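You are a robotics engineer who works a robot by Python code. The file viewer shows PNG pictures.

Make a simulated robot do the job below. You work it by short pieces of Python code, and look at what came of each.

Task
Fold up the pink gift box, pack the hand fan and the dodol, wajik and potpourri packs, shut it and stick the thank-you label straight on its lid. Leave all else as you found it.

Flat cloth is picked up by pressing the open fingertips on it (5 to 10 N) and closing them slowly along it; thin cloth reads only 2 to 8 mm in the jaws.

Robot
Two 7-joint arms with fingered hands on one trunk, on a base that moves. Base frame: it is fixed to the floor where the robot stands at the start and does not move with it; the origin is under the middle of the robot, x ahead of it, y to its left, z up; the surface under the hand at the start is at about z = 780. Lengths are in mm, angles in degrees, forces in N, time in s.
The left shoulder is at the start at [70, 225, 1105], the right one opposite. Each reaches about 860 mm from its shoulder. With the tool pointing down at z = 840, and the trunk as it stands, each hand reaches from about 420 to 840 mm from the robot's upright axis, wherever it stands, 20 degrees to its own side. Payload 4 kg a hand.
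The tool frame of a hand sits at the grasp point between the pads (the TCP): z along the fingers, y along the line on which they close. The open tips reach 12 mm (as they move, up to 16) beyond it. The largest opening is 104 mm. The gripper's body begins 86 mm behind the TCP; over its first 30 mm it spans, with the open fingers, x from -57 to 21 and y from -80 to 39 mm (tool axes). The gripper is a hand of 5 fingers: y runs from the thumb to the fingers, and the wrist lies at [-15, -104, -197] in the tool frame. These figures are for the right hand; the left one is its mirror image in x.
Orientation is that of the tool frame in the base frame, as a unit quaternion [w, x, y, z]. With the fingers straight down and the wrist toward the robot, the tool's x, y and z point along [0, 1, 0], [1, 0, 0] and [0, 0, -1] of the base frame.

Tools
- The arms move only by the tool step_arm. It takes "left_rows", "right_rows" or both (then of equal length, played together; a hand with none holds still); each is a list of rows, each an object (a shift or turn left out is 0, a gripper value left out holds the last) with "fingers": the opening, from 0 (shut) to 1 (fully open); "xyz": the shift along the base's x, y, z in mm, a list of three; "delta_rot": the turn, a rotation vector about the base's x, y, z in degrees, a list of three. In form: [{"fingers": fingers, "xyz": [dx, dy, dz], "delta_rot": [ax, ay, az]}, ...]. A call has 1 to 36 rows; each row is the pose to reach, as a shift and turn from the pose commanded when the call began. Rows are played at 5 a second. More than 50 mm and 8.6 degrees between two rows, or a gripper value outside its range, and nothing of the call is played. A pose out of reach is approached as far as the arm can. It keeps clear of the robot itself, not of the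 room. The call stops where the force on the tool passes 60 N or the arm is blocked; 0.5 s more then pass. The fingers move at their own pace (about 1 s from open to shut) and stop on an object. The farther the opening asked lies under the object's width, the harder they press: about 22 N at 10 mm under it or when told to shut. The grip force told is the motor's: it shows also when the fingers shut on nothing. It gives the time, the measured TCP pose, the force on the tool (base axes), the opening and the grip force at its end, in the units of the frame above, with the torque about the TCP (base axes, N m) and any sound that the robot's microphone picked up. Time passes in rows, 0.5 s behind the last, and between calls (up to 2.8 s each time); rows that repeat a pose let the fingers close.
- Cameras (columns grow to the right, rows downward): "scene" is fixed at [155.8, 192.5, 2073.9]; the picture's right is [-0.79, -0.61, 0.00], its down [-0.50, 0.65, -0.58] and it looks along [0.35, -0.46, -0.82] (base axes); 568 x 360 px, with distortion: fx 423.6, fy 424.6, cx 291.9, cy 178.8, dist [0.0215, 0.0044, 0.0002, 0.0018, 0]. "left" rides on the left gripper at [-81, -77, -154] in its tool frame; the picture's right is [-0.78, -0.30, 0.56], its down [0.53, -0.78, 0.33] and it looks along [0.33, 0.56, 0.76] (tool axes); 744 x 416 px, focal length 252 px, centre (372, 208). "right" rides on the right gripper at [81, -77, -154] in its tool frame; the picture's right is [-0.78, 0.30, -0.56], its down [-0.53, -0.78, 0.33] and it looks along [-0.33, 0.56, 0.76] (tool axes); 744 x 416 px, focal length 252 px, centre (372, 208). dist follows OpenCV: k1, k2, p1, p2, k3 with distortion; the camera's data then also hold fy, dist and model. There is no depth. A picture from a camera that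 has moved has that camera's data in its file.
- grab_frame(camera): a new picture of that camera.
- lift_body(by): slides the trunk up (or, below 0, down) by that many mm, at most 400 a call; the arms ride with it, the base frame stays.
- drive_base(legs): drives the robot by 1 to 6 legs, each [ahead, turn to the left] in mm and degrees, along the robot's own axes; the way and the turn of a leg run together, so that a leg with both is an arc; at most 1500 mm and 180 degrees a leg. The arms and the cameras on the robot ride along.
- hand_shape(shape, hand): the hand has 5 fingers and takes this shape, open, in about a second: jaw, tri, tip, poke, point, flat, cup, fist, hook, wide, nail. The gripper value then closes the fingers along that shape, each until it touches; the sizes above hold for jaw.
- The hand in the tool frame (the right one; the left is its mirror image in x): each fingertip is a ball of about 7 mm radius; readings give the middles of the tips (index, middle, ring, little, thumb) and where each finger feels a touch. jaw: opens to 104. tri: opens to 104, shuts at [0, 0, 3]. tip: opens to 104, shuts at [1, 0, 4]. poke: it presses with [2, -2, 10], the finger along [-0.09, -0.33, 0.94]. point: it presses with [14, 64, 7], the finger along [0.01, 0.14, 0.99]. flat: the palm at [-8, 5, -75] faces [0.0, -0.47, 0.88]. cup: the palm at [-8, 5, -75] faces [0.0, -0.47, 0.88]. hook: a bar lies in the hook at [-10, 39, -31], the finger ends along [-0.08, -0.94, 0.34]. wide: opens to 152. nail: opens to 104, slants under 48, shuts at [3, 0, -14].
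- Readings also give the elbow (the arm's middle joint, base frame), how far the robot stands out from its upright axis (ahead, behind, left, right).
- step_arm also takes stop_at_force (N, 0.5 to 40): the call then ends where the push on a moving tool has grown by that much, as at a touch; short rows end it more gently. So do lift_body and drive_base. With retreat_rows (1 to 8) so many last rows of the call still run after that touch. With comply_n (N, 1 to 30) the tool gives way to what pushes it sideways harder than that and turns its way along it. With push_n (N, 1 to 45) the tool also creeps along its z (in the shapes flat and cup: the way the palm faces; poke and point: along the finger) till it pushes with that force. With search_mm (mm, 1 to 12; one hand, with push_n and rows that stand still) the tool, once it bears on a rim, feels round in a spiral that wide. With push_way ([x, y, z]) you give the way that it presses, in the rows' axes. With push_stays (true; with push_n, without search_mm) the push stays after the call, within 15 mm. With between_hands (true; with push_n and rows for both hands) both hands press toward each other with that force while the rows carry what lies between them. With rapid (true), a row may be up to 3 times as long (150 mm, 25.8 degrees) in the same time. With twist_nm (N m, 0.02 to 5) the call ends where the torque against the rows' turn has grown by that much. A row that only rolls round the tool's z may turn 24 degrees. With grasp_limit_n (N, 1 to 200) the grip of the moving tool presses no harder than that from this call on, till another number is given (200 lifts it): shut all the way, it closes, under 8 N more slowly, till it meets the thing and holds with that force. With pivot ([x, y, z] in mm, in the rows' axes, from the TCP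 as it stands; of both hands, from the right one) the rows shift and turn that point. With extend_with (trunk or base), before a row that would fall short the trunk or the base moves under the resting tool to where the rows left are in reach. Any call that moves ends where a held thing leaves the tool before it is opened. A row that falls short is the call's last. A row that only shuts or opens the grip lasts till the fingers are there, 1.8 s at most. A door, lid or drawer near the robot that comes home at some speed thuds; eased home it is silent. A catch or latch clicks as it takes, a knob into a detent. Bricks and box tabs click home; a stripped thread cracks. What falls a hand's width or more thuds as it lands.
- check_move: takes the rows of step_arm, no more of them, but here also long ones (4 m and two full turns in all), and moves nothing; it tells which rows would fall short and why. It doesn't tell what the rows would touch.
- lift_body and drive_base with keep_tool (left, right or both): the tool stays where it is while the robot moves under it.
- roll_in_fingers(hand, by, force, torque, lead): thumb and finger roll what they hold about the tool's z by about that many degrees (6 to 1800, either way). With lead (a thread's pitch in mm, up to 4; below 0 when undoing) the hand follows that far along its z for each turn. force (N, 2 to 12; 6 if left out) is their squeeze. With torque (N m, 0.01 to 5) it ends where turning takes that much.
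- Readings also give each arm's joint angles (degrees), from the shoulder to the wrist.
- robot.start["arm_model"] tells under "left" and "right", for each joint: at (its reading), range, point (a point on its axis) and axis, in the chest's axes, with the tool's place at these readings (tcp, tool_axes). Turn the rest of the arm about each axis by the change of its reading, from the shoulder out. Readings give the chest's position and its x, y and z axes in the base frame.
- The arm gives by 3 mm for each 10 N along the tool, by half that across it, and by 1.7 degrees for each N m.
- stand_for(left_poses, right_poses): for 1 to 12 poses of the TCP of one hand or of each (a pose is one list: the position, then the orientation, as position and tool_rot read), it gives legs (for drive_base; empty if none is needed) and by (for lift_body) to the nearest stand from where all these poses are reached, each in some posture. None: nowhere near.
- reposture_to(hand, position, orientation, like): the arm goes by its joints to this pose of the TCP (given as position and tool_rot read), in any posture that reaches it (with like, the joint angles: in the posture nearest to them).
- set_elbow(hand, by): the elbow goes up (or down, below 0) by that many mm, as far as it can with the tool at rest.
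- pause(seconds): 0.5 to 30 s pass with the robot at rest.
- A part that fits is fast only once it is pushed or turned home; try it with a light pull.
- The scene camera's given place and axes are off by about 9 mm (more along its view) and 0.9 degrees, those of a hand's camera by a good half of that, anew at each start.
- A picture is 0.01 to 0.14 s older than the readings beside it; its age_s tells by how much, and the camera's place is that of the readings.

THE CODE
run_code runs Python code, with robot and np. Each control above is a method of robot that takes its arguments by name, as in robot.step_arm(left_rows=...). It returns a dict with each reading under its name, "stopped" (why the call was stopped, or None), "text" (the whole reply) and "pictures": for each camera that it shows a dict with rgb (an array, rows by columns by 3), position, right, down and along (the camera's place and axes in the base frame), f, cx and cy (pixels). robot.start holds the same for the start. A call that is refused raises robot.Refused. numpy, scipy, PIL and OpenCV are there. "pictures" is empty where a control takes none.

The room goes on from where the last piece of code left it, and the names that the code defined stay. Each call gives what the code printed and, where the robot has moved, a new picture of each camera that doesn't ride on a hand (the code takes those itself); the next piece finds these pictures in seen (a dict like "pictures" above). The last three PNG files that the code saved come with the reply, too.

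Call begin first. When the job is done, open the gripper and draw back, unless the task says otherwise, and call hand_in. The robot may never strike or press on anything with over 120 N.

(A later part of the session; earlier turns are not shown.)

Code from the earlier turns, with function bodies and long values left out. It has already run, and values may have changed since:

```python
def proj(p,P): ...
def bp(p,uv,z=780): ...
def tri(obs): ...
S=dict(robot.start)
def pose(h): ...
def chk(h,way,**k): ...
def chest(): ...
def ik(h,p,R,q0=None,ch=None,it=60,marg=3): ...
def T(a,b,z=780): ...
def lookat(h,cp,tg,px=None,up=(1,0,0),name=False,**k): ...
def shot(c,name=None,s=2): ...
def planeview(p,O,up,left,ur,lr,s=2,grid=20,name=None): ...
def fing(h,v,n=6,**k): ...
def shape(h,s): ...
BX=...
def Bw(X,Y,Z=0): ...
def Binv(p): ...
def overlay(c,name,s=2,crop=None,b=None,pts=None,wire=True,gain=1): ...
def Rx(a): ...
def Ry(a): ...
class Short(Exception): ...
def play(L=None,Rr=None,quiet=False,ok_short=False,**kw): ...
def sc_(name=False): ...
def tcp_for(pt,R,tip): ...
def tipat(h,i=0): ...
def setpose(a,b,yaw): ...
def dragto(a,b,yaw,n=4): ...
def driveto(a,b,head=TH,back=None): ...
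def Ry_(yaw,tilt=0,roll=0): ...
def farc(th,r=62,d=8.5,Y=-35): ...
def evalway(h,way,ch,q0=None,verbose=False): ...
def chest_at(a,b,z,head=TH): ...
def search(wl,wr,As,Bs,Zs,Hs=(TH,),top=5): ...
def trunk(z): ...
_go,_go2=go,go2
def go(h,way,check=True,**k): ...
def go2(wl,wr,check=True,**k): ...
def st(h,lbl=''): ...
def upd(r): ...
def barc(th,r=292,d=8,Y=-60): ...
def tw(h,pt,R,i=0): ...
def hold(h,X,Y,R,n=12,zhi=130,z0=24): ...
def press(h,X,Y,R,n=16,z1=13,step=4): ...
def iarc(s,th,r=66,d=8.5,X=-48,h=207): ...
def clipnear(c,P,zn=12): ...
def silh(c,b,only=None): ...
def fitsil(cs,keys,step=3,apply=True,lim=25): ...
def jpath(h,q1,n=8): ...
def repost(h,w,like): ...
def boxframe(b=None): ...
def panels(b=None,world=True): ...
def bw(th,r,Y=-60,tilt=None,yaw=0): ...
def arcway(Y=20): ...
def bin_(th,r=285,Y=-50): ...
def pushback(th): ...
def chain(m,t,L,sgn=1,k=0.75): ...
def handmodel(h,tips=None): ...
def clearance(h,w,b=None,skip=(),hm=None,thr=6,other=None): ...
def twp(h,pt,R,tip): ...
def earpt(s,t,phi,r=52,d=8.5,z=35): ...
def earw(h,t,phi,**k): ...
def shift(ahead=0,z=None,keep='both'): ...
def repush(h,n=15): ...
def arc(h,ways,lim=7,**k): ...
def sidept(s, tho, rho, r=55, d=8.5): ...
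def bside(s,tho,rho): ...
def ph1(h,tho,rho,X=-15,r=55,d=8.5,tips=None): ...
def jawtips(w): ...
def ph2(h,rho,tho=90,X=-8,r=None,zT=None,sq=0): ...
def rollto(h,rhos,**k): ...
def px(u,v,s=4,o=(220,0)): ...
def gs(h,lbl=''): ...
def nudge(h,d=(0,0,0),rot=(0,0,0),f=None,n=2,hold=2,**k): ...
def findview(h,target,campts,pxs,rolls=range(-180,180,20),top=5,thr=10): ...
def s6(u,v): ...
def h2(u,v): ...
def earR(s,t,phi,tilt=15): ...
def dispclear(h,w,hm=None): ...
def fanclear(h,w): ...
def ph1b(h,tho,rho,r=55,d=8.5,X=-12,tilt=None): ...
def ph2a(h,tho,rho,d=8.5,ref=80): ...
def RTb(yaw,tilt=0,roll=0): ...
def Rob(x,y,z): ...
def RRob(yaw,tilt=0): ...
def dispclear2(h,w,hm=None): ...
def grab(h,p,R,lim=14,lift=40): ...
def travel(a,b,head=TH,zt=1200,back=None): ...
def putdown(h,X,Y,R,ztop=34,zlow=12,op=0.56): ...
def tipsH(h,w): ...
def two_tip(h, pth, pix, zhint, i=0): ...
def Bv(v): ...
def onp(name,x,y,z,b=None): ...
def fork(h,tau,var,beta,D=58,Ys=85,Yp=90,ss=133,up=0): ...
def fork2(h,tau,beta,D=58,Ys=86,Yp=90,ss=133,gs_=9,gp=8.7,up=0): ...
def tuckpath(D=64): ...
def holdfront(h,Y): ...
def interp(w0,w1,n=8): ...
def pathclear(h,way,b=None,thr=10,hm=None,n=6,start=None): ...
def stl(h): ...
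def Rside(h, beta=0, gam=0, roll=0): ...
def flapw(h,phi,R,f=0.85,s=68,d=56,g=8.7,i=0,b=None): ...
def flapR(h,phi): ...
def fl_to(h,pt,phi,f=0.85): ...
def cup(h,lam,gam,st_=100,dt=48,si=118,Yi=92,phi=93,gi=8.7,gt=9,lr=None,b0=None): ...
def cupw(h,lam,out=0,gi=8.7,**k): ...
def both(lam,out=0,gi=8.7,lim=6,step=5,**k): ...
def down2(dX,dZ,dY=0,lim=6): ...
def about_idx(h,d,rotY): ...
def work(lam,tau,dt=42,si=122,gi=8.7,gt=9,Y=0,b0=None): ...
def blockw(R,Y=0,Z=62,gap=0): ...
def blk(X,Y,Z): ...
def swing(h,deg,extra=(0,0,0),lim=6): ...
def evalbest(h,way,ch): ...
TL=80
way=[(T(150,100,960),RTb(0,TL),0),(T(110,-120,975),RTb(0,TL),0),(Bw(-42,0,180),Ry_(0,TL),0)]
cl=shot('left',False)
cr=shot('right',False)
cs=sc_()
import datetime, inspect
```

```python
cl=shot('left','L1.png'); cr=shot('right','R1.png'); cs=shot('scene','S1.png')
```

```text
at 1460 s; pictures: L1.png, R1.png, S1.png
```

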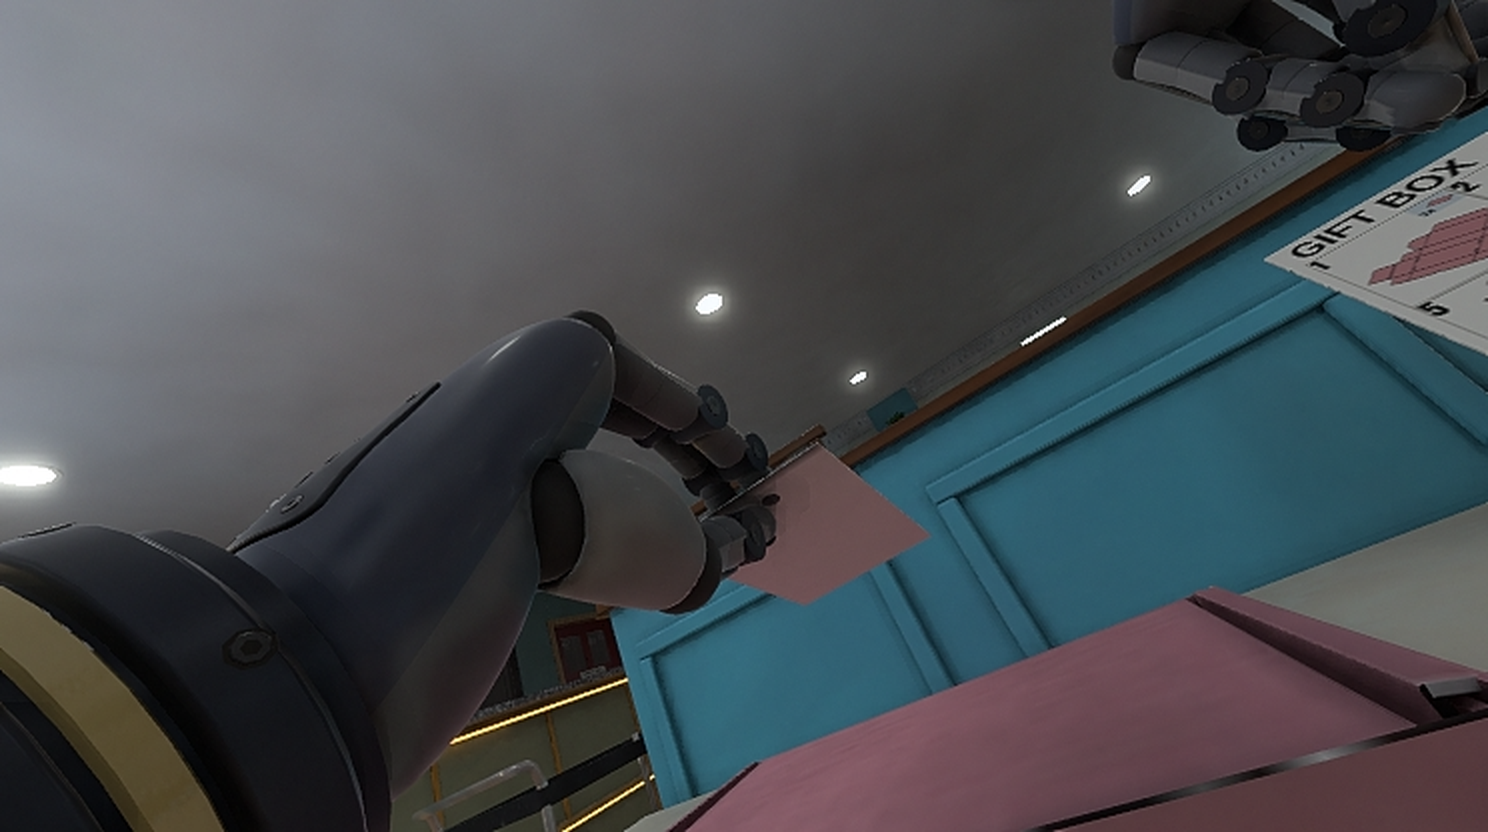

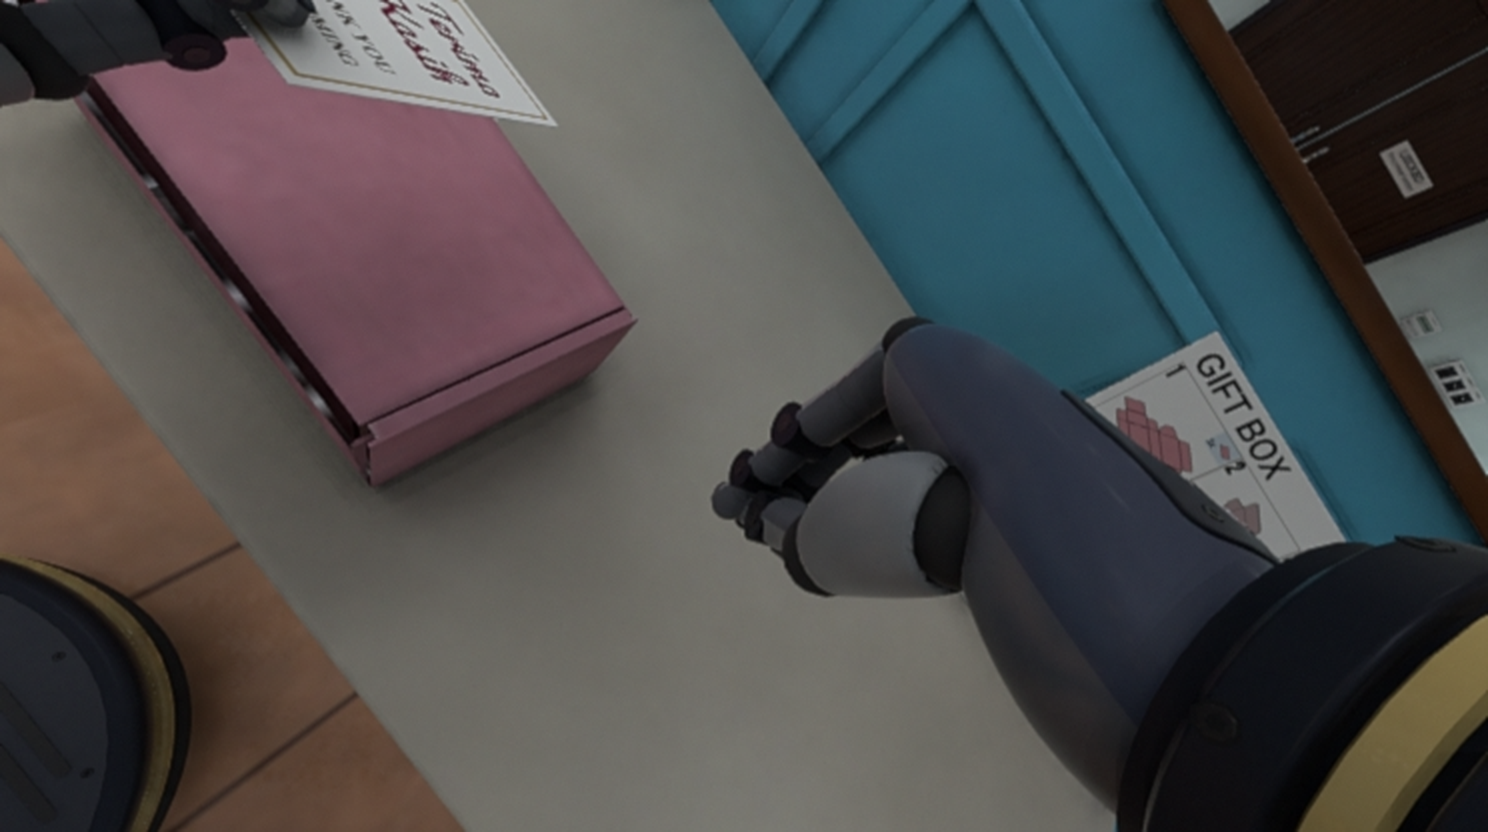

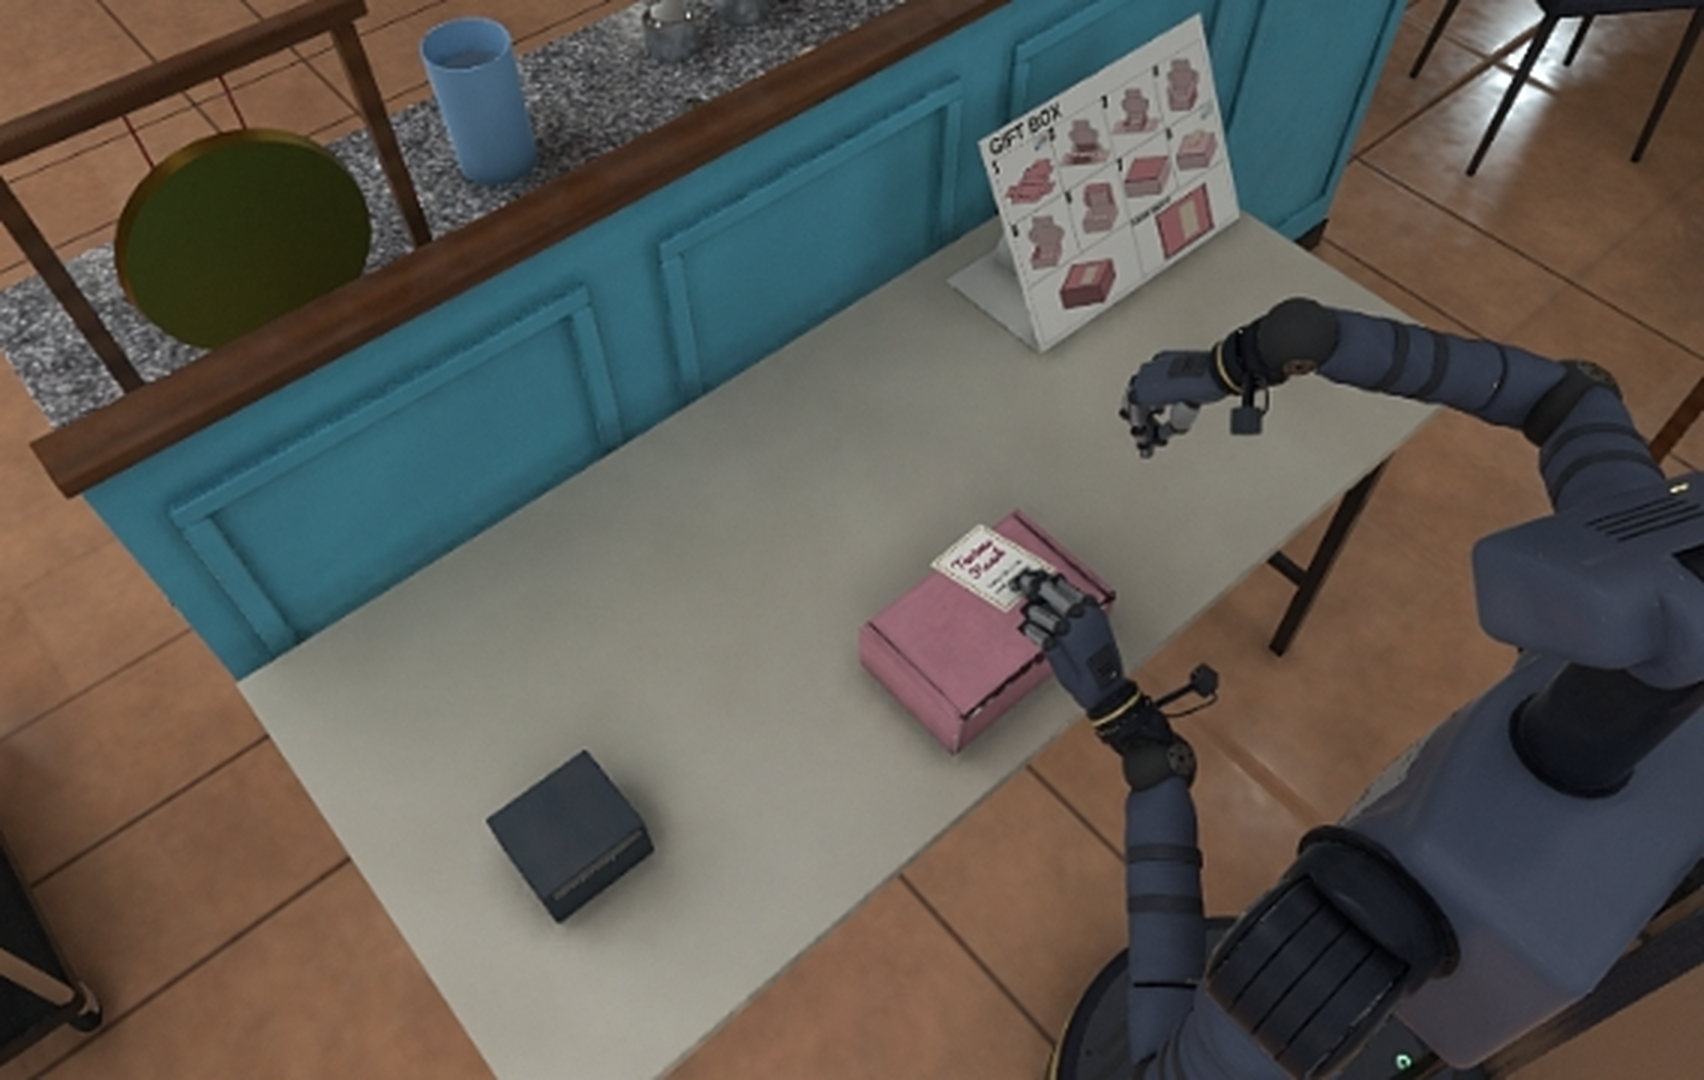

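```python
from scipy.optimize import least_squares
from scipy.spatial.transform import Rotation as Rot
LL,LW=114.5,76.0
def labcorn(x):
    # x: centre in box frame (X,Y,Z), yaw,pitch,roll deg
    R=Rot.from_euler('ZYX',x[3:6],degrees=True).as_matrix()
    d={'FL':(LL/2,LW/2),'FR':(LL/2,-LW/2),'NL':(-LL/2,LW/2),'NR':(-LL/2,-LW/2)}
    return {k:np.array(x[:3])+R@np.array([v[0],v[1],0]) for k,v in d.items()}
obs=[(cl,'NR',(818/2,443/2)),(cl,'FR',(929/2,536/2)),(cl,'FL',(806/2,605/2)),(cr,'NR',(288/2,84/2)),(cr,'FR',(557/2,125/2)),
     (cs,'FL',(275+246/7,150+268/7)),(cs,'FR',(275+362/7,150+172/7)),(cs,'NL',(275+421/7,150+380/7))]
def res(x,obs):
    C=labcorn(x); r=[]
    for c,k,uv in obs:
        r+=list(np.ravel(proj(c,Bw(*C[k])))[:2]-np.array(uv))
    return np.array(r)
for nm,o in [('all',obs),('hands',obs[:5]),('left',obs[:3])]:
    f=least_squares(res,[0,0,165,0,18,0],args=(o,))
    print(nm,f.x.round(1),np.round(f.fun,1))
    print({k:v.round(1) for k,v in labcorn(f.x).items()})
print(Binv(pose('left')[0]))
print([Binv(tipat('left',i)).round(1) for i in range(5)])
```

```text
all [  3.2   0.9 165.9   1.   16.9  -2.4] [-1.2 -0.   0.2 -0.2 -1.2  0.5  0.2  0.6  1.   0.6  0.1 -0.1 -0.1 -0.   0.4 -0.3]
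{'FL': array([ 56.8,  39.8, 147.7]), 'FR': array([ 59. , -36.1, 150.8]), 'NL': array([-52.7,  38. , 181. ]), 'NR': array([-50.5, -38. , 184. ])}
hands [  3.1   0.9 165.9   1.   16.9  -2.4] [-1.2 -0.1  0.2 -0.2 -1.2  0.4  0.2  0.6  1.   0.7]
{'FL': array([ 56.8,  39.8, 147.8]), 'FR': array([ 59. , -36.1, 150.8]), 'NL': array([-52.7,  37.9, 181.1]), 'NR': array([-50.5, -38. , 184.1])}
left [  9.7   2.2 167.    1.1  17.6  -2.5] [ 0. -0.  0. -0. -0.  0.]
{'FL': array([ 63.1,  41.1, 148.1]), 'FR': array([ 65.5, -34.8, 151.2]), 'NL': array([-46. ,  39.1, 182.8]), 'NR': array([-43.6, -36.8, 186. ])}
[-42.6   1.7 178.9]
[array([-37.6,  -7.6, 183.3]), array([-37.9,  10.4, 181.7]), array([-108.1,   26.5,  185.7]), array([-113.2,   38.8,  185. ]), array([-42.1,   0.9, 172. ])]
at 1460 s; pictures: none, as the robot has not moved
```

```python
LABX=least_squares(res,[0,0,165,0,18,0],args=(obs,)).x
pL,RL=pose('left')
C=labcorn(LABX)
LABT={k:RL.T@(Bw(*v)-pL) for k,v in C.items()}
print(LABT)
overlay(cr,'R2.png',s=4,crop=(20,0,340,260),gain=1.5)
overlay(cs,'S2.png',s=9,crop=(275,160,385,260))
overlay(cl,'L2.png',s=3,crop=(300,200,744,416),gain=1.6)
```

```text
{'FL': array([ 38.1, -13.8, 103.3]), 'FR': array([-37.8, -10.3, 104.9]), 'NL': array([ 36.3,   0.3, -10.3]), 'NR': array([-39.6,   3.8,  -8.7])}
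at 1460 s; pictures: R2.png, S2.png, L2.png
```

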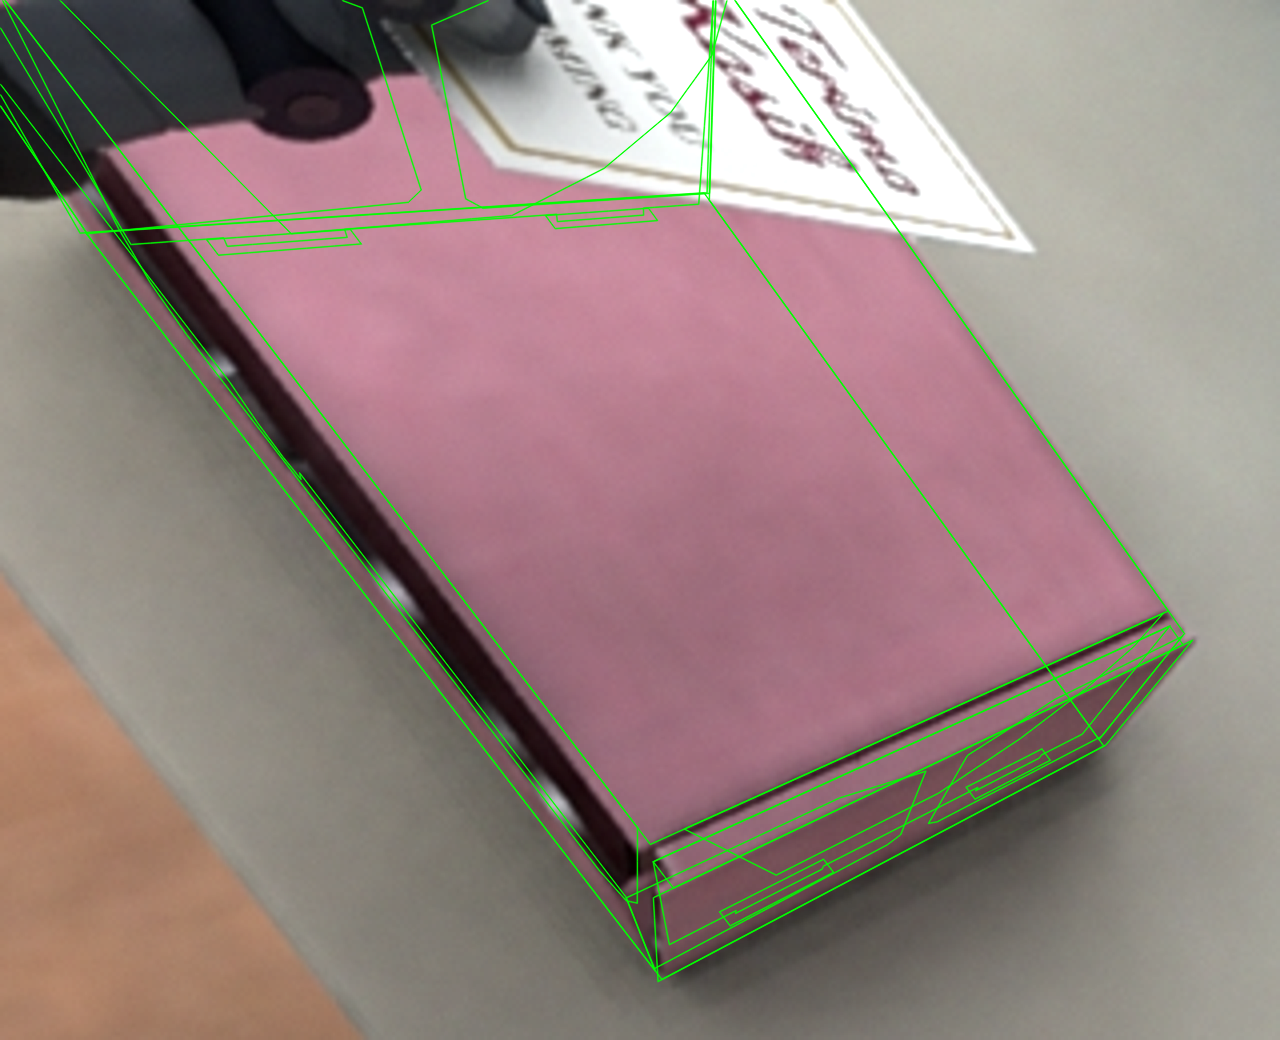

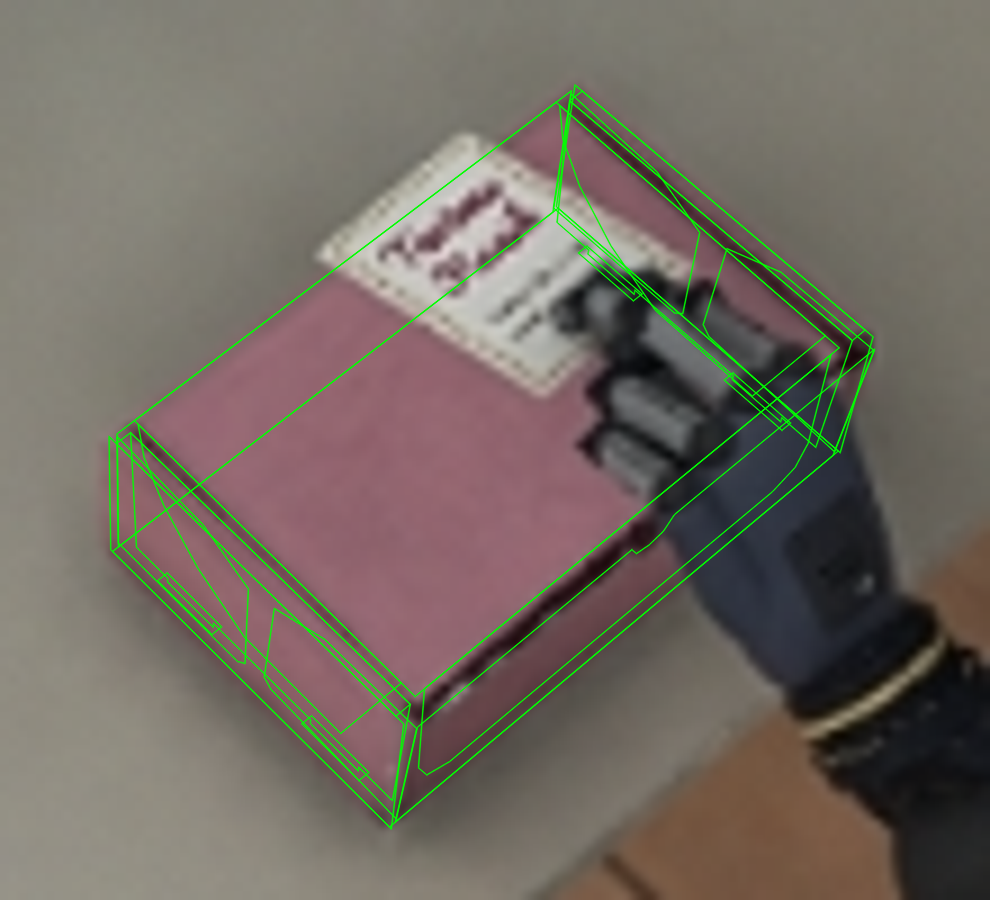

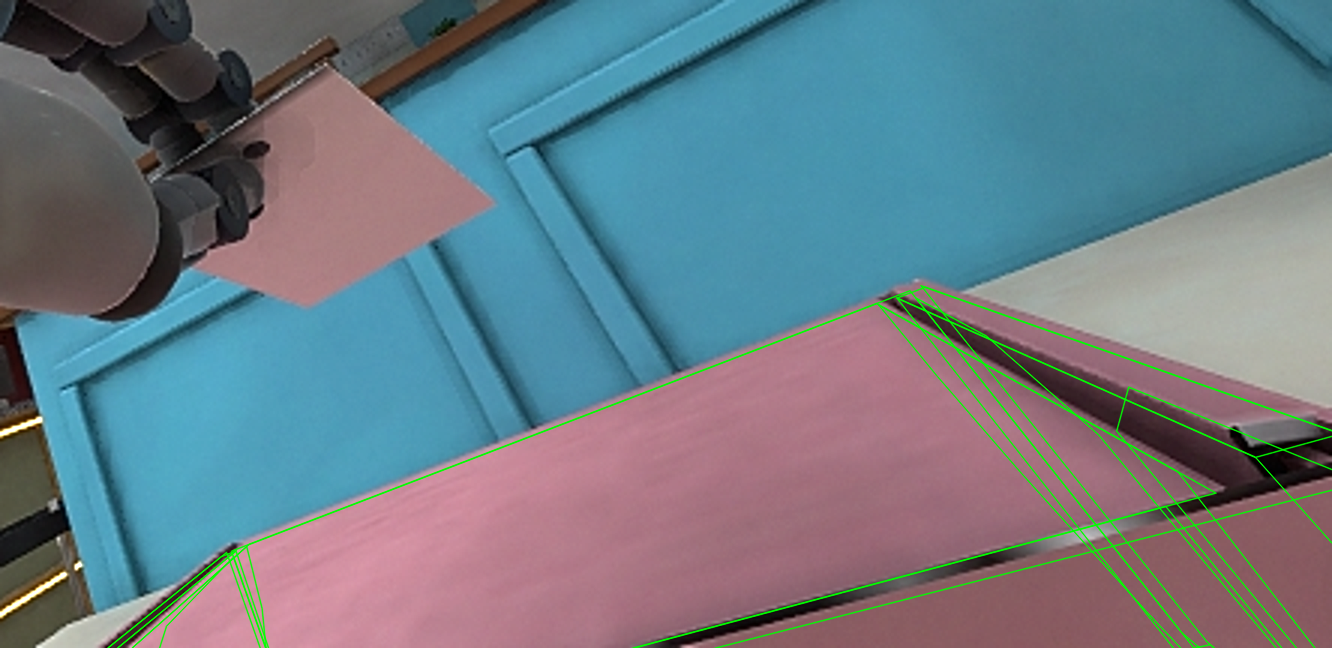

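```python
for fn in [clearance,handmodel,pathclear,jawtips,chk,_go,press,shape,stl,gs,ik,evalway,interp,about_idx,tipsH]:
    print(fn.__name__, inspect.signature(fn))
RB=np.array([Bv((1,0,0)),Bv((0,1,0)),Bv((0,0,1))]).T
Rl=RB@Rot.from_euler('ZYX',LABX[3:6],degrees=True).as_matrix()
RlT=RL.T@Rl   # label axes in tool frame
farT=(LABT['FL']+LABT['FR'])/2
def labpose(far,pitch,yaw=0,roll=0):
    Rw=RB@Rot.from_euler('ZYX',[yaw,pitch,roll],degrees=True).as_matrix()
    R=Rw@RlT.T
    return Bw(*far)-R@farT,R
for th in (17,19,21,24):
    p,R=labpose((59.7,0,84),th)
    print(th,Binv(p).round(1),(RB.T@R).round(3).tolist())
hm=handmodel.__code__
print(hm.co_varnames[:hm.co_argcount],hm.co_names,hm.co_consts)
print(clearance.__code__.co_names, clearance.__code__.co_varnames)
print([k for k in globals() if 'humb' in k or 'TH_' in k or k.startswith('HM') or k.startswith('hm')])
```

```text
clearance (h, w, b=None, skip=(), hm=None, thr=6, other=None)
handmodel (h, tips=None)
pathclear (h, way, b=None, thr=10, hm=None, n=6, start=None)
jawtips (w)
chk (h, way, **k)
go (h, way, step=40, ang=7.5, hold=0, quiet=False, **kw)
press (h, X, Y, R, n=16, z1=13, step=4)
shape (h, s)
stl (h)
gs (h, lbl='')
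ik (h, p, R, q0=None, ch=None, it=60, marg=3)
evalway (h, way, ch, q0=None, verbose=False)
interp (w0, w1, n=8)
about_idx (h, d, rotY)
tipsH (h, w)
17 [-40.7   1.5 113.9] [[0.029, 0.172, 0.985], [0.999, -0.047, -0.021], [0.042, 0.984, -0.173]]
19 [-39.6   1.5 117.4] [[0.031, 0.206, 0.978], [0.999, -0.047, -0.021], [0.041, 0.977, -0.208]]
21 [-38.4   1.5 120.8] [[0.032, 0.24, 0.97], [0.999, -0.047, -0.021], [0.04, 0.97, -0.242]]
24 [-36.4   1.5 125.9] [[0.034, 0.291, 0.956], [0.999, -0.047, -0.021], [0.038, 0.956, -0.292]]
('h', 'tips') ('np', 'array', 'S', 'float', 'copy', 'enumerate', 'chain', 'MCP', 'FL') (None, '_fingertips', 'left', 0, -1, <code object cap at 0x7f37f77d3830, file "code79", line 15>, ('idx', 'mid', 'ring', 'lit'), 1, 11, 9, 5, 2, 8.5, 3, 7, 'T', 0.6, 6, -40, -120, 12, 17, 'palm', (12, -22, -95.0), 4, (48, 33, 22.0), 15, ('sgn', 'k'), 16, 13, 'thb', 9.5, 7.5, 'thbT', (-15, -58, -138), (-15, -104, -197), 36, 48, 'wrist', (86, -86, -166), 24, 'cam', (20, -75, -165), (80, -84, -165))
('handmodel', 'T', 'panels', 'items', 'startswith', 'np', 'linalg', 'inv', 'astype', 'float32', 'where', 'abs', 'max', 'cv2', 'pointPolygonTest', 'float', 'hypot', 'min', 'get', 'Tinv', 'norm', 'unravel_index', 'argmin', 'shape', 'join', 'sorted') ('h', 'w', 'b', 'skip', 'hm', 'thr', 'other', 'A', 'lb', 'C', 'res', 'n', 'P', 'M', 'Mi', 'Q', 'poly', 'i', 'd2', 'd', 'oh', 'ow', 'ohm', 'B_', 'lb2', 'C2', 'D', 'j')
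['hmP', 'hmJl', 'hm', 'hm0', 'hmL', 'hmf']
at 1460 s; pictures: none, as the robot has not moved
```

```python
for th in (17,19,21,24):
    w=labpose((59.7,0,84),th)
    print(th,clearance('left',w,thr=25))
wl=labpose((59.7,0,84+12),21)
print(chk('left',[labpose((59.7,0,140),21),wl,labpose((59.7,0,82),21)]))
p,R=labpose((59.7,0,84),21)
print(chk('left',[wl,(p,R),(p+Bv((-50,0,5)),R),(p+Bv((-90,0,40)),R)]))
# right hand
for yaw,tilt in [(75,10),(75,20),(60,10),(90,10),(90,20)]:
    Rr=Ry_(yaw,tilt)
    print(yaw,tilt,chk('right',[(Bw(40,-120,200),Rr),(Bw(52,0,170),Rr),(Bw(52,0,95),Rr)]))
```

```text
17 thb/lid:2 thb/F:2 thb/tuck:2 thbT/lid:4 thbT/tuck:8 thbT/F:17 ring/F:24 ringT/F:24
19 thb/F:6 thb/lid:7 thb/tuck:7 thbT/lid:8 thbT/tuck:12 thbT/F:19
21 thb/F:10 thb/lid:11 thb/tuck:11 thbT/lid:12 thbT/tuck:16 thbT/F:22
24 thb/F:17 thb/lid:18 thbT/lid:18 thb/tuck:18 thbT/tuck:22
every row is in reach
left fingertips at the last pose, as now bent (base frame): [[483.0, -494.0, 904.0], [486.0, -477.0, 904.0], [421.0, -447.0, 914.0], [419.0, -434.0, 913.0], [480.0, -484.0, 894.0]]
every row is in reach
left fingertips at the last pose, as now bent (base frame): [[394.0, -478.0, 946.0], [398.0, -460.0, 946.0], [333.0, -430.0, 956.0], [331.0, -417.0, 955.0], [391.0, -467.0, 936.0]]
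75 10 every row is in reach
right fingertips at the last pose, as now bent (base frame): [[562.0, -497.0, 870.0], [581.0, -503.0, 872.0], [594.0, -511.0, 875.0], [607.0, -518.0, 887.0], [571.0, -501.0, 875.0]]
75 20 every row is in reach
right fingertips at the last pose, as now bent (base frame): [[563.0, -496.0, 871.0], [581.0, -502.0, 873.0], [593.0, -511.0, 875.0], [606.0, -521.0, 887.0], [571.0, -501.0, 875.0]]
60 10 every row is in reach
right fingertips at the last pose, as now bent (base frame): [[564.0, -496.0, 870.0], [580.0, -506.0, 872.0], [591.0, -517.0, 875.0], [602.0, -528.0, 887.0], [571.0, -501.0, 875.0]]
90 10 every row is in reach
right fingertips at the last pose, as now bent (base frame): [[561.0, -498.0, 870.0], [580.0, -499.0, 872.0], [595.0, -504.0, 875.0], [610.0, -508.0, 887.0], [570.0, -500.0, 875.0]]
90 20 every row is in reach
right fingertips at the last pose, as now bent (base frame): [[561.0, -498.0, 871.0], [580.0, -499.0, 873.0], [595.0, -504.0, 875.0], [610.0, -510.0, 887.0], [570.0, -500.0, 875.0]]
at 1460 s; pictures: scene
```

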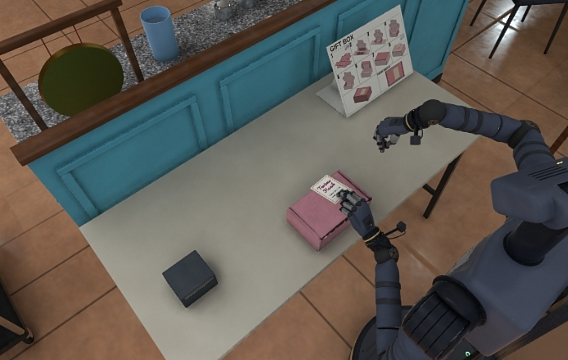

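```python
PIT=19.5
go('left',[labpose((59.7,0,84+15),PIT)],step=12,ang=2,hold=2)
shape('right','poke')
Rr=Ry_(75,10)
go('right',[(Bw(40,-150,210),Ry_(55,5)),(Bw(70,-40,185),Rr)],step=25,ang=5,hold=2)
print([Binv(tipat('right',i)).round(1) for i in range(5)])
cl=shot('left','L1.png'); cr=shot('right','R1.png'); cs=shot('scene',False)
overlay(cs,'S2.png',s=9,crop=(275,140,395,260),wire=False)
```

```text
t=1461.8 stop=
 l B=[-37.4  -0.4 133.8] F(B)=[-0.3  0.3  1. ] w=0.0 g=7.4 touch=[[-8.8, -0.1, 3.4], [7.5, -1.3, 3.0], None, None, [-0.1, -1.4, 3.7]] q=[-1, 9, -44, 103, 66, 46, -75]
t=1466.7 stop=
 r B=[ 69.8 -39.6 184. ] F(B)=[ 0.2 -0.2  0. ] w=0.0 g=0.0 touch=None q=[66, 21, -53, 73, 86, -69, -37]
[array([ 67.5, -38.1, 181.6]), array([ 74.9, -53.9, 229.2]), array([ 90. , -61.4, 237.8]), array([100.5, -67.8, 242.7]), array([ 61.3, -47.2, 223.6])]
at 1467 s; pictures: scene, L1.png, R1.png, S2.png
```

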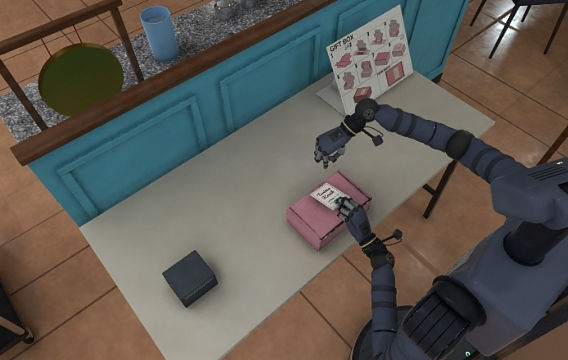

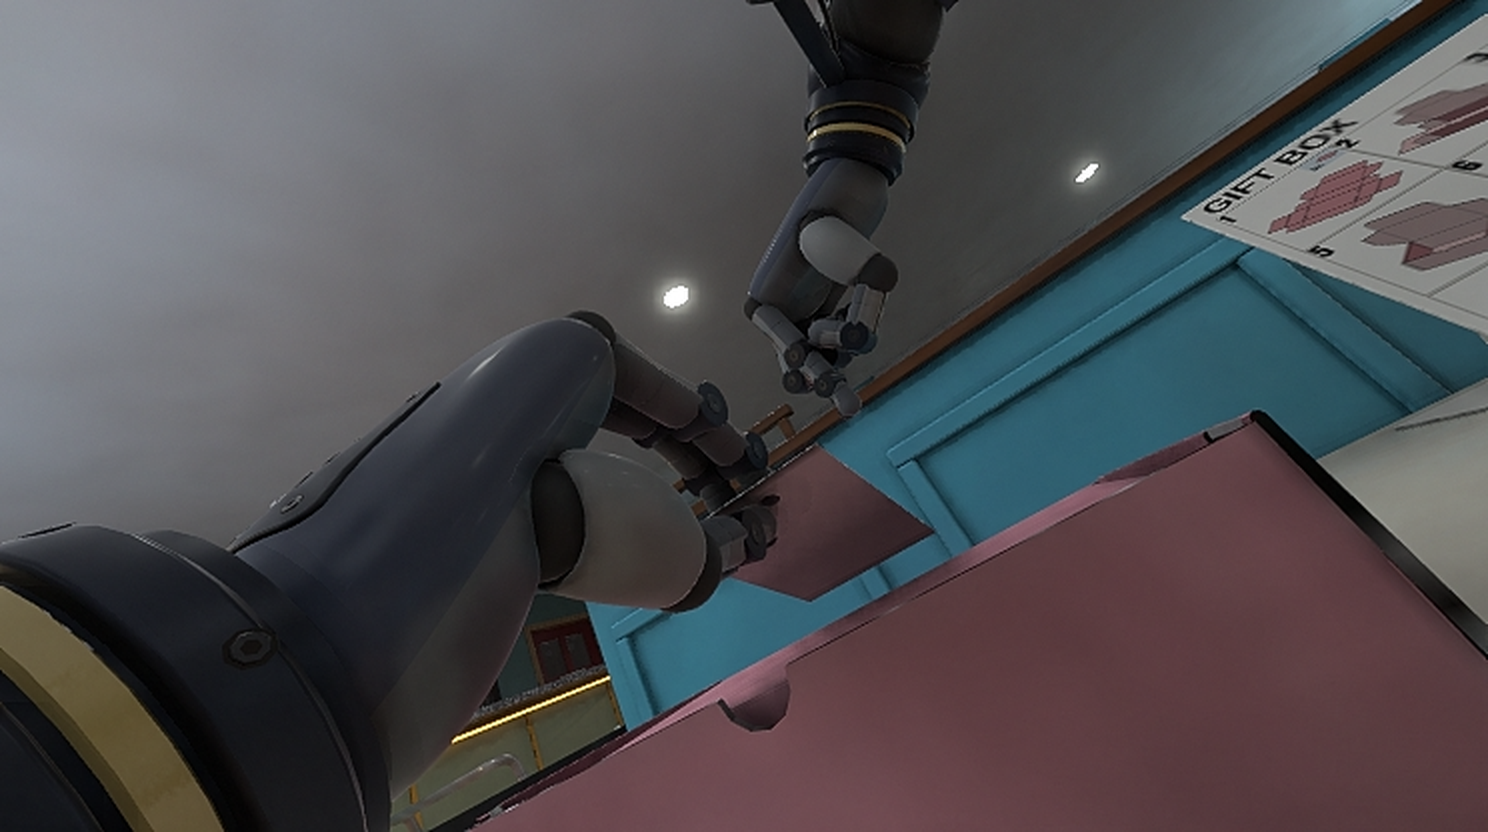

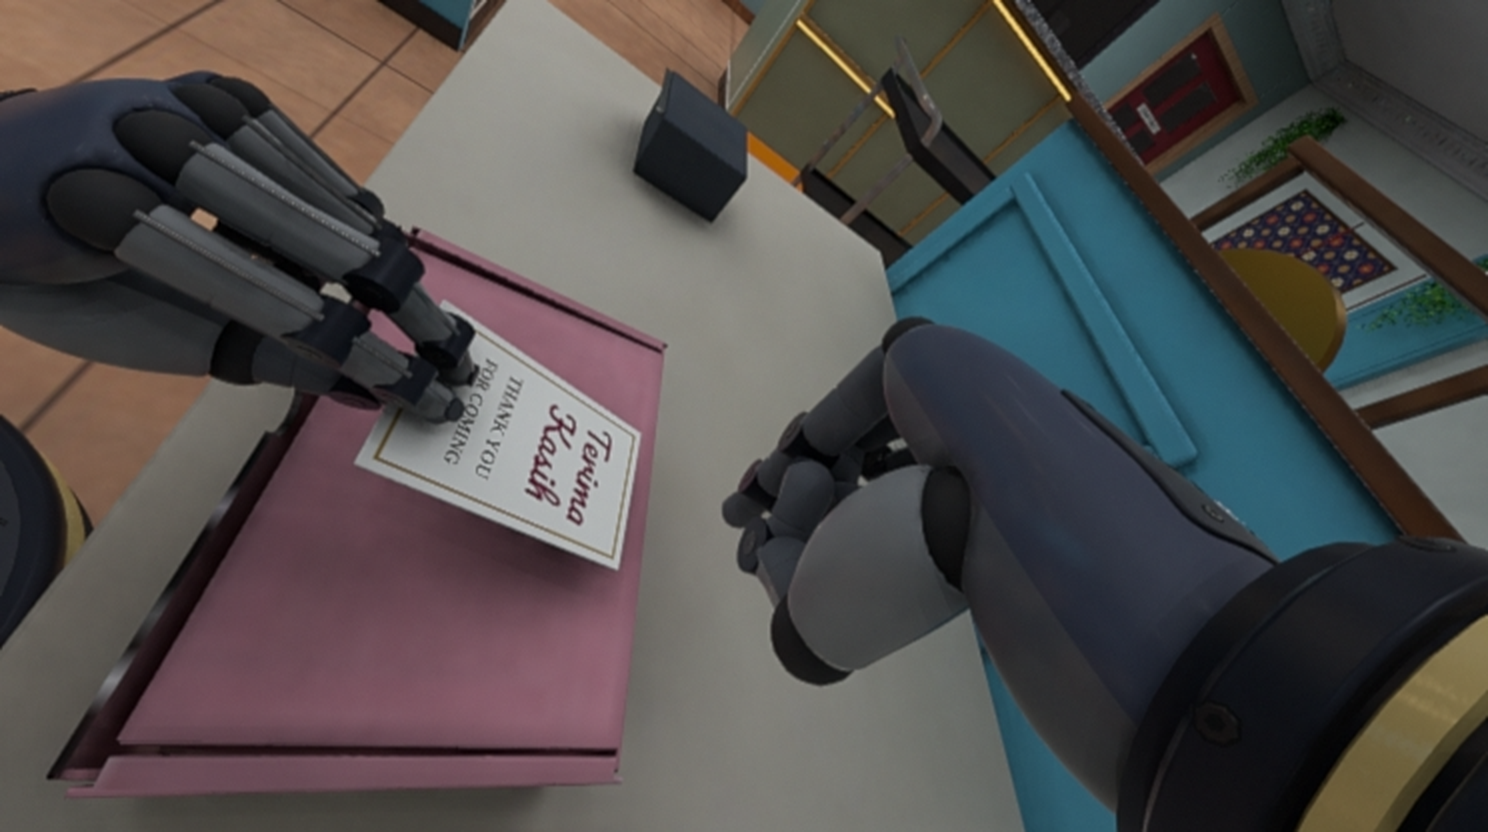

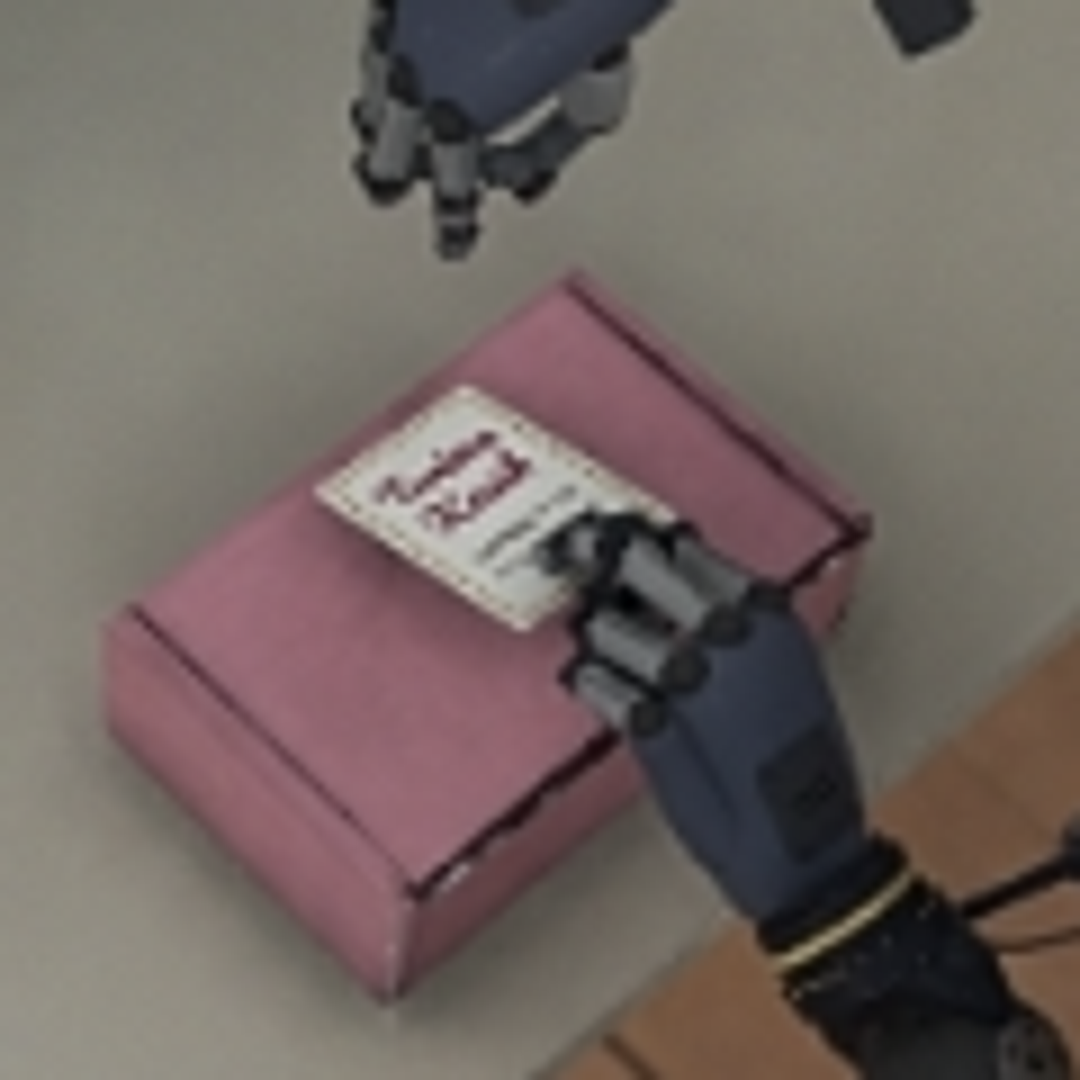

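```python
from scipy.ndimage import map_coordinates, gaussian_filter
import cv2
def edgepts(c,P0,P1,chan,sign,n=24,rng=4,t0=0.08,t1=0.92,sm=0.7):
    im=c['rgb'].astype(float); g=gaussian_filter(im@np.array(chan),sm)
    out=[]
    for t in np.linspace(t0,t1,n):
        a=np.ravel(proj(c,P0+(P1-P0)*t))[:2]; b=np.ravel(proj(c,P0+(P1-P0)*(t+0.01)))[:2]
        d=(b-a)/np.linalg.norm(b-a); nn=np.array([-d[1],d[0]])
        s=np.arange(-rng,rng+.01,0.25)
        pts=a[None]+s[:,None]*nn
        v=map_coordinates(g,[pts[:,1]-OFFS,pts[:,0]-OFFS],order=1)
        gr=np.gradient(v)
        gr=np.abs(gr) if sign==0 else gr*sign
        k=np.argmax(gr); lo,hi=max(0,k-4),min(len(s),k+5)
        wgt=np.clip(gr[lo:hi]-0.5*gr[k],0,None)
        out.append(a+nn*(s[lo:hi]@wgt/wgt.sum()))
    return np.array(out)
OFFS=0.5
obs=[(cr,'NR',(355/2,463/2)),(cr,'FR',(617/2,570/2)),(cr,'FL',(641/2,433/2)),(cr,'NL',(444/2,300/2))]
obsl=[(cl,'NR',(818/2,443/2)),(cl,'FR',(934/2,531/2)),(cl,'FL',(810/2,601/2))]
for nm,o in [('right',obs),('both',obs+obsl)]:
    f=least_squares(res,[5,0,118,0,19,0],args=(o,))
    print(nm,f.x.round(1),np.round(f.fun,1))
    print({k:v.round(1) for k,v in labcorn(f.x).items()})
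LABX=f.x
for nm,uv,Z in [('lid NR',(118,742),83),('lid FR',(615,748),85),('lid FL',(661,352),85),('wall FR',(617,782),87),('wall NR',(68,797),87),('wall FL',(666,346),87),('wall NL',(417,229),87)]:
    print(nm,Binv(bp(cr,(uv[0]/2,uv[1]/2),780+Z)).round(1))
planeview(cr,Bw(0,0,84),Bv((1,0,0)),Bv((0,1,0)),(-100,100),(-135,135),s=4,name='PV.png')
```

```text
right [  7.   -0.4 117.2  -1.9  19.4   0.7] [-0.1  0.1  0.1 -0.4 -0.1  0.4  0.1 -0.1]
{'FL': array([62.4, 35.9, 98.6]), 'FR': array([ 59.6, -40.1,  97.8]), 'NL': array([-45.6,  39.4, 136.6]), 'NR': array([-48.4, -36.6, 135.7])}
both [  6.9  -1.4 119.2  -1.6  19.3   0.4] [-0.3  0.6  1.3 -0.2  0.4  0.1 -0.4 -0.6 -0.9 -0.   0.9  0.6  0.3  0.2]
{'FL': array([ 62. ,  35.1, 100.5]), 'FR': array([ 59.8, -40.8, 100. ]), 'NL': array([-45.9,  38.1, 138.4]), 'NR': array([-48.2, -37.9, 137.9])}
lid NR [ -73.2 -109.1   83. ]
lid FR [  74.6 -109.4   85. ]
lid FL [ 75.3 113.3  85. ]
wall FR [  76.3 -121.    87. ]
wall NR [ -75.7 -121.1   87. ]
wall FL [ 77.5 118.5  87. ]
wall NL [-73.5 119.8  87. ]
at 1467 s; pictures: PV.png
```

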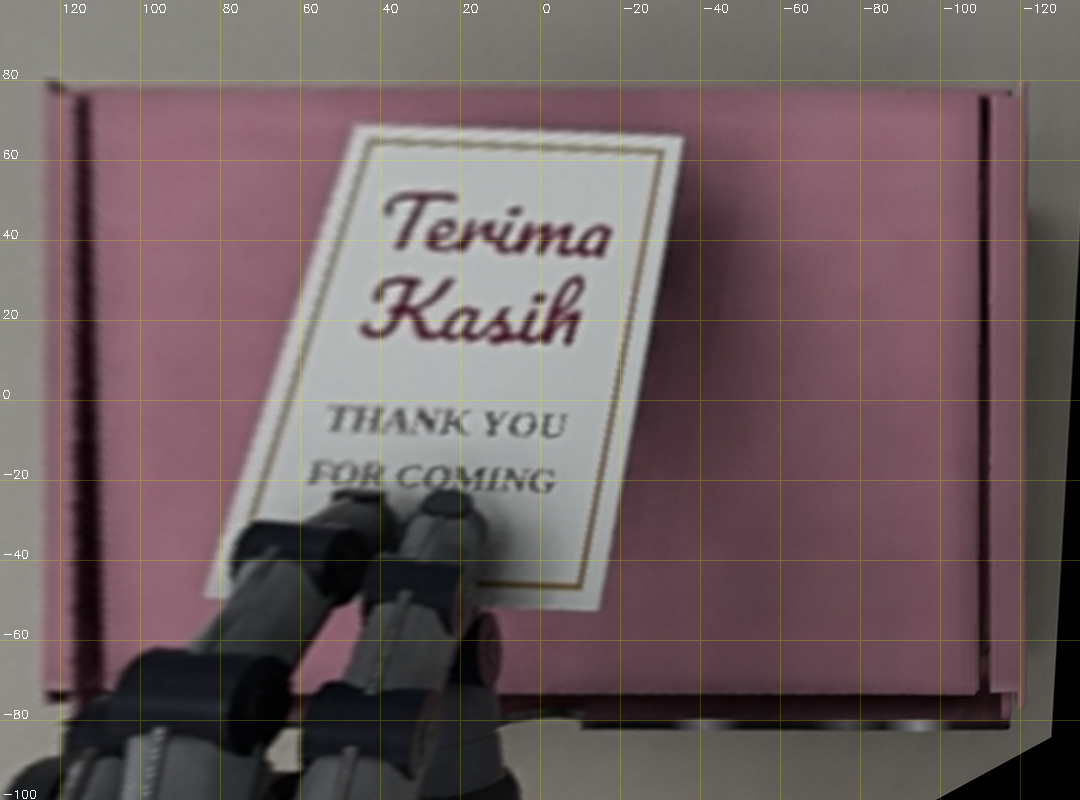

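```python
def setlab(x):
    global RlT,farT,LABT
    pL,RL=pose('left'); C=labcorn(x)
    LABT={k:RL.T@(Bw(*v)-pL) for k,v in C.items()}
    RlT=RL.T@RB@Rot.from_euler('ZYX',x[3:6],degrees=True).as_matrix()
    farT=(LABT['FL']+LABT['FR'])/2
def labnow():
    pL,RL=pose('left')
    c=Binv(pL+RL@(sum(LABT.values())/4))
    e=Rot.from_matrix(RB.T@RL@RlT).as_euler('ZYX',degrees=True)
    return np.r_[c,e]
print('pred',labnow().round(1))
def edgefit(c,x0,verbose=True):
    x=np.array(x0,float)
    for it in range(2):
        C={k:Bw(*v) for k,v in labcorn(x).items()}
        E=[]
        for a,b,t0,t1 in [('FL','FR',.08,.92),('FR','NR',.05,.95),('FL','NL',.05,.62),('NR','NL',.05,.25)]:
            E.append((a,b,edgepts(c,C[a],C[b],(0,0.5,0.5),0,n=16 if t1>.3 else 6,rng=3,t0=t0,t1=t1)))
        def r(x):
            C={k:np.ravel(proj(c,Bw(*v)))[:2] for k,v in labcorn(x).items()}
            o=[]
            for a,b,P in E:
                d=C[b]-C[a]; d/=np.linalg.norm(d); o+=list((P-C[a])@np.array([-d[1],d[0]]))
            return np.array(o)
        f=least_squares(r,x,loss='soft_l1',f_scale=0.3); x=f.x
    if verbose: print('edgefit',x.round(2),'rms',np.sqrt((f.fun**2).mean()).round(2),{k:v.round(1).tolist() for k,v in labcorn(x).items()})
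    return x
def lidfit(c):
    o={}
    for nm,P0,P1 in [('far',(77.5,-95,85),(77.5,95,85)),('near',(-73.3,-100,83),(-73.3,-45,83)),('right',(-65,-109.3,83),(65,-109.3,85))]:
        P=edgepts(c,Bw(*P0),Bw(*P1),(1,-0.8,0) if nm=='far' else (1,0,0),0,rng=2 if nm!='far' else 3)
        Q=np.array([Binv(bp(c,p,780+P0[2]+(P1[2]-P0[2])*t)) for p,t in zip(P,np.linspace(.08,.92,len(P)))])
        if nm=='right':
            k=np.polyfit(Q[:,0],Q[:,1],1); print(nm,'Y',k[1].round(2),'yaw',np.degrees(k[0]).round(2))
        else:
            k=np.polyfit(Q[:,1],Q[:,0],1); print(nm,'X',k[1].round(2),'yaw',-np.degrees(k[0]).round(2))
x=edgefit(cr,LABX); lidfit(cr)
setlab(x)
go('left',[labpose((59.3,0,84+6),PIT,yaw=-0.2)],step=4,ang=1,hold=4)
print('pred',labnow().round(1))
cr=shot('right',False)
x=edgefit(cr,labnow()); lidfit(cr)
planeview(cr,Bw(0,0,84),Bv((1,0,0)),Bv((0,1,0)),(-100,100),(-135,135),s=4,name='PV.png')
```

```text
pred [  7.8  -1.5 118.4   0.7  19.5   0.1]
edgefit [  6.7  -1.8 119.8  -1.7  19.8   0.6] rms 0.32 {'FL': [61.8, 34.6, 100.7], 'FR': [59.3, -41.4, 100.0], 'NL': [-45.9, 37.7, 139.5], 'NR': [-48.4, -38.2, 138.8]}
far X 77.37 yaw 0.12
near X -73.57 yaw -0.04
right Y -109.51 yaw -0.12
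t=1468.1 stop=
 l B=[-40.3   1.8 123.2] F(B)=[-0.8  0.8  0.6] w=0.0 g=6.9 touch=[[-8.7, -0.5, 3.5], [8.1, -0.8, 3.1], None, None, [-0.5, -1.5, 3.4]] q=[-2, 8, -45, 100, 64, 49, -73]
pred [  3.7   1.6 109.5  -0.2  19.7  -0.1]
edgefit [  5.7  -0.  109.3   0.6  20.1  -1.6] rms 0.54 {'FL': [58.7, 38.5, 88.6], 'FR': [60.1, -37.5, 90.6], 'NL': [-48.8, 37.4, 128.0], 'NR': [-47.4, -38.5, 130.0]}
far X 77.49 yaw -0.02
near X -73.7 yaw -0.04
right Y -109.74 yaw -0.15
at 1468 s; pictures: scene, PV.png
```

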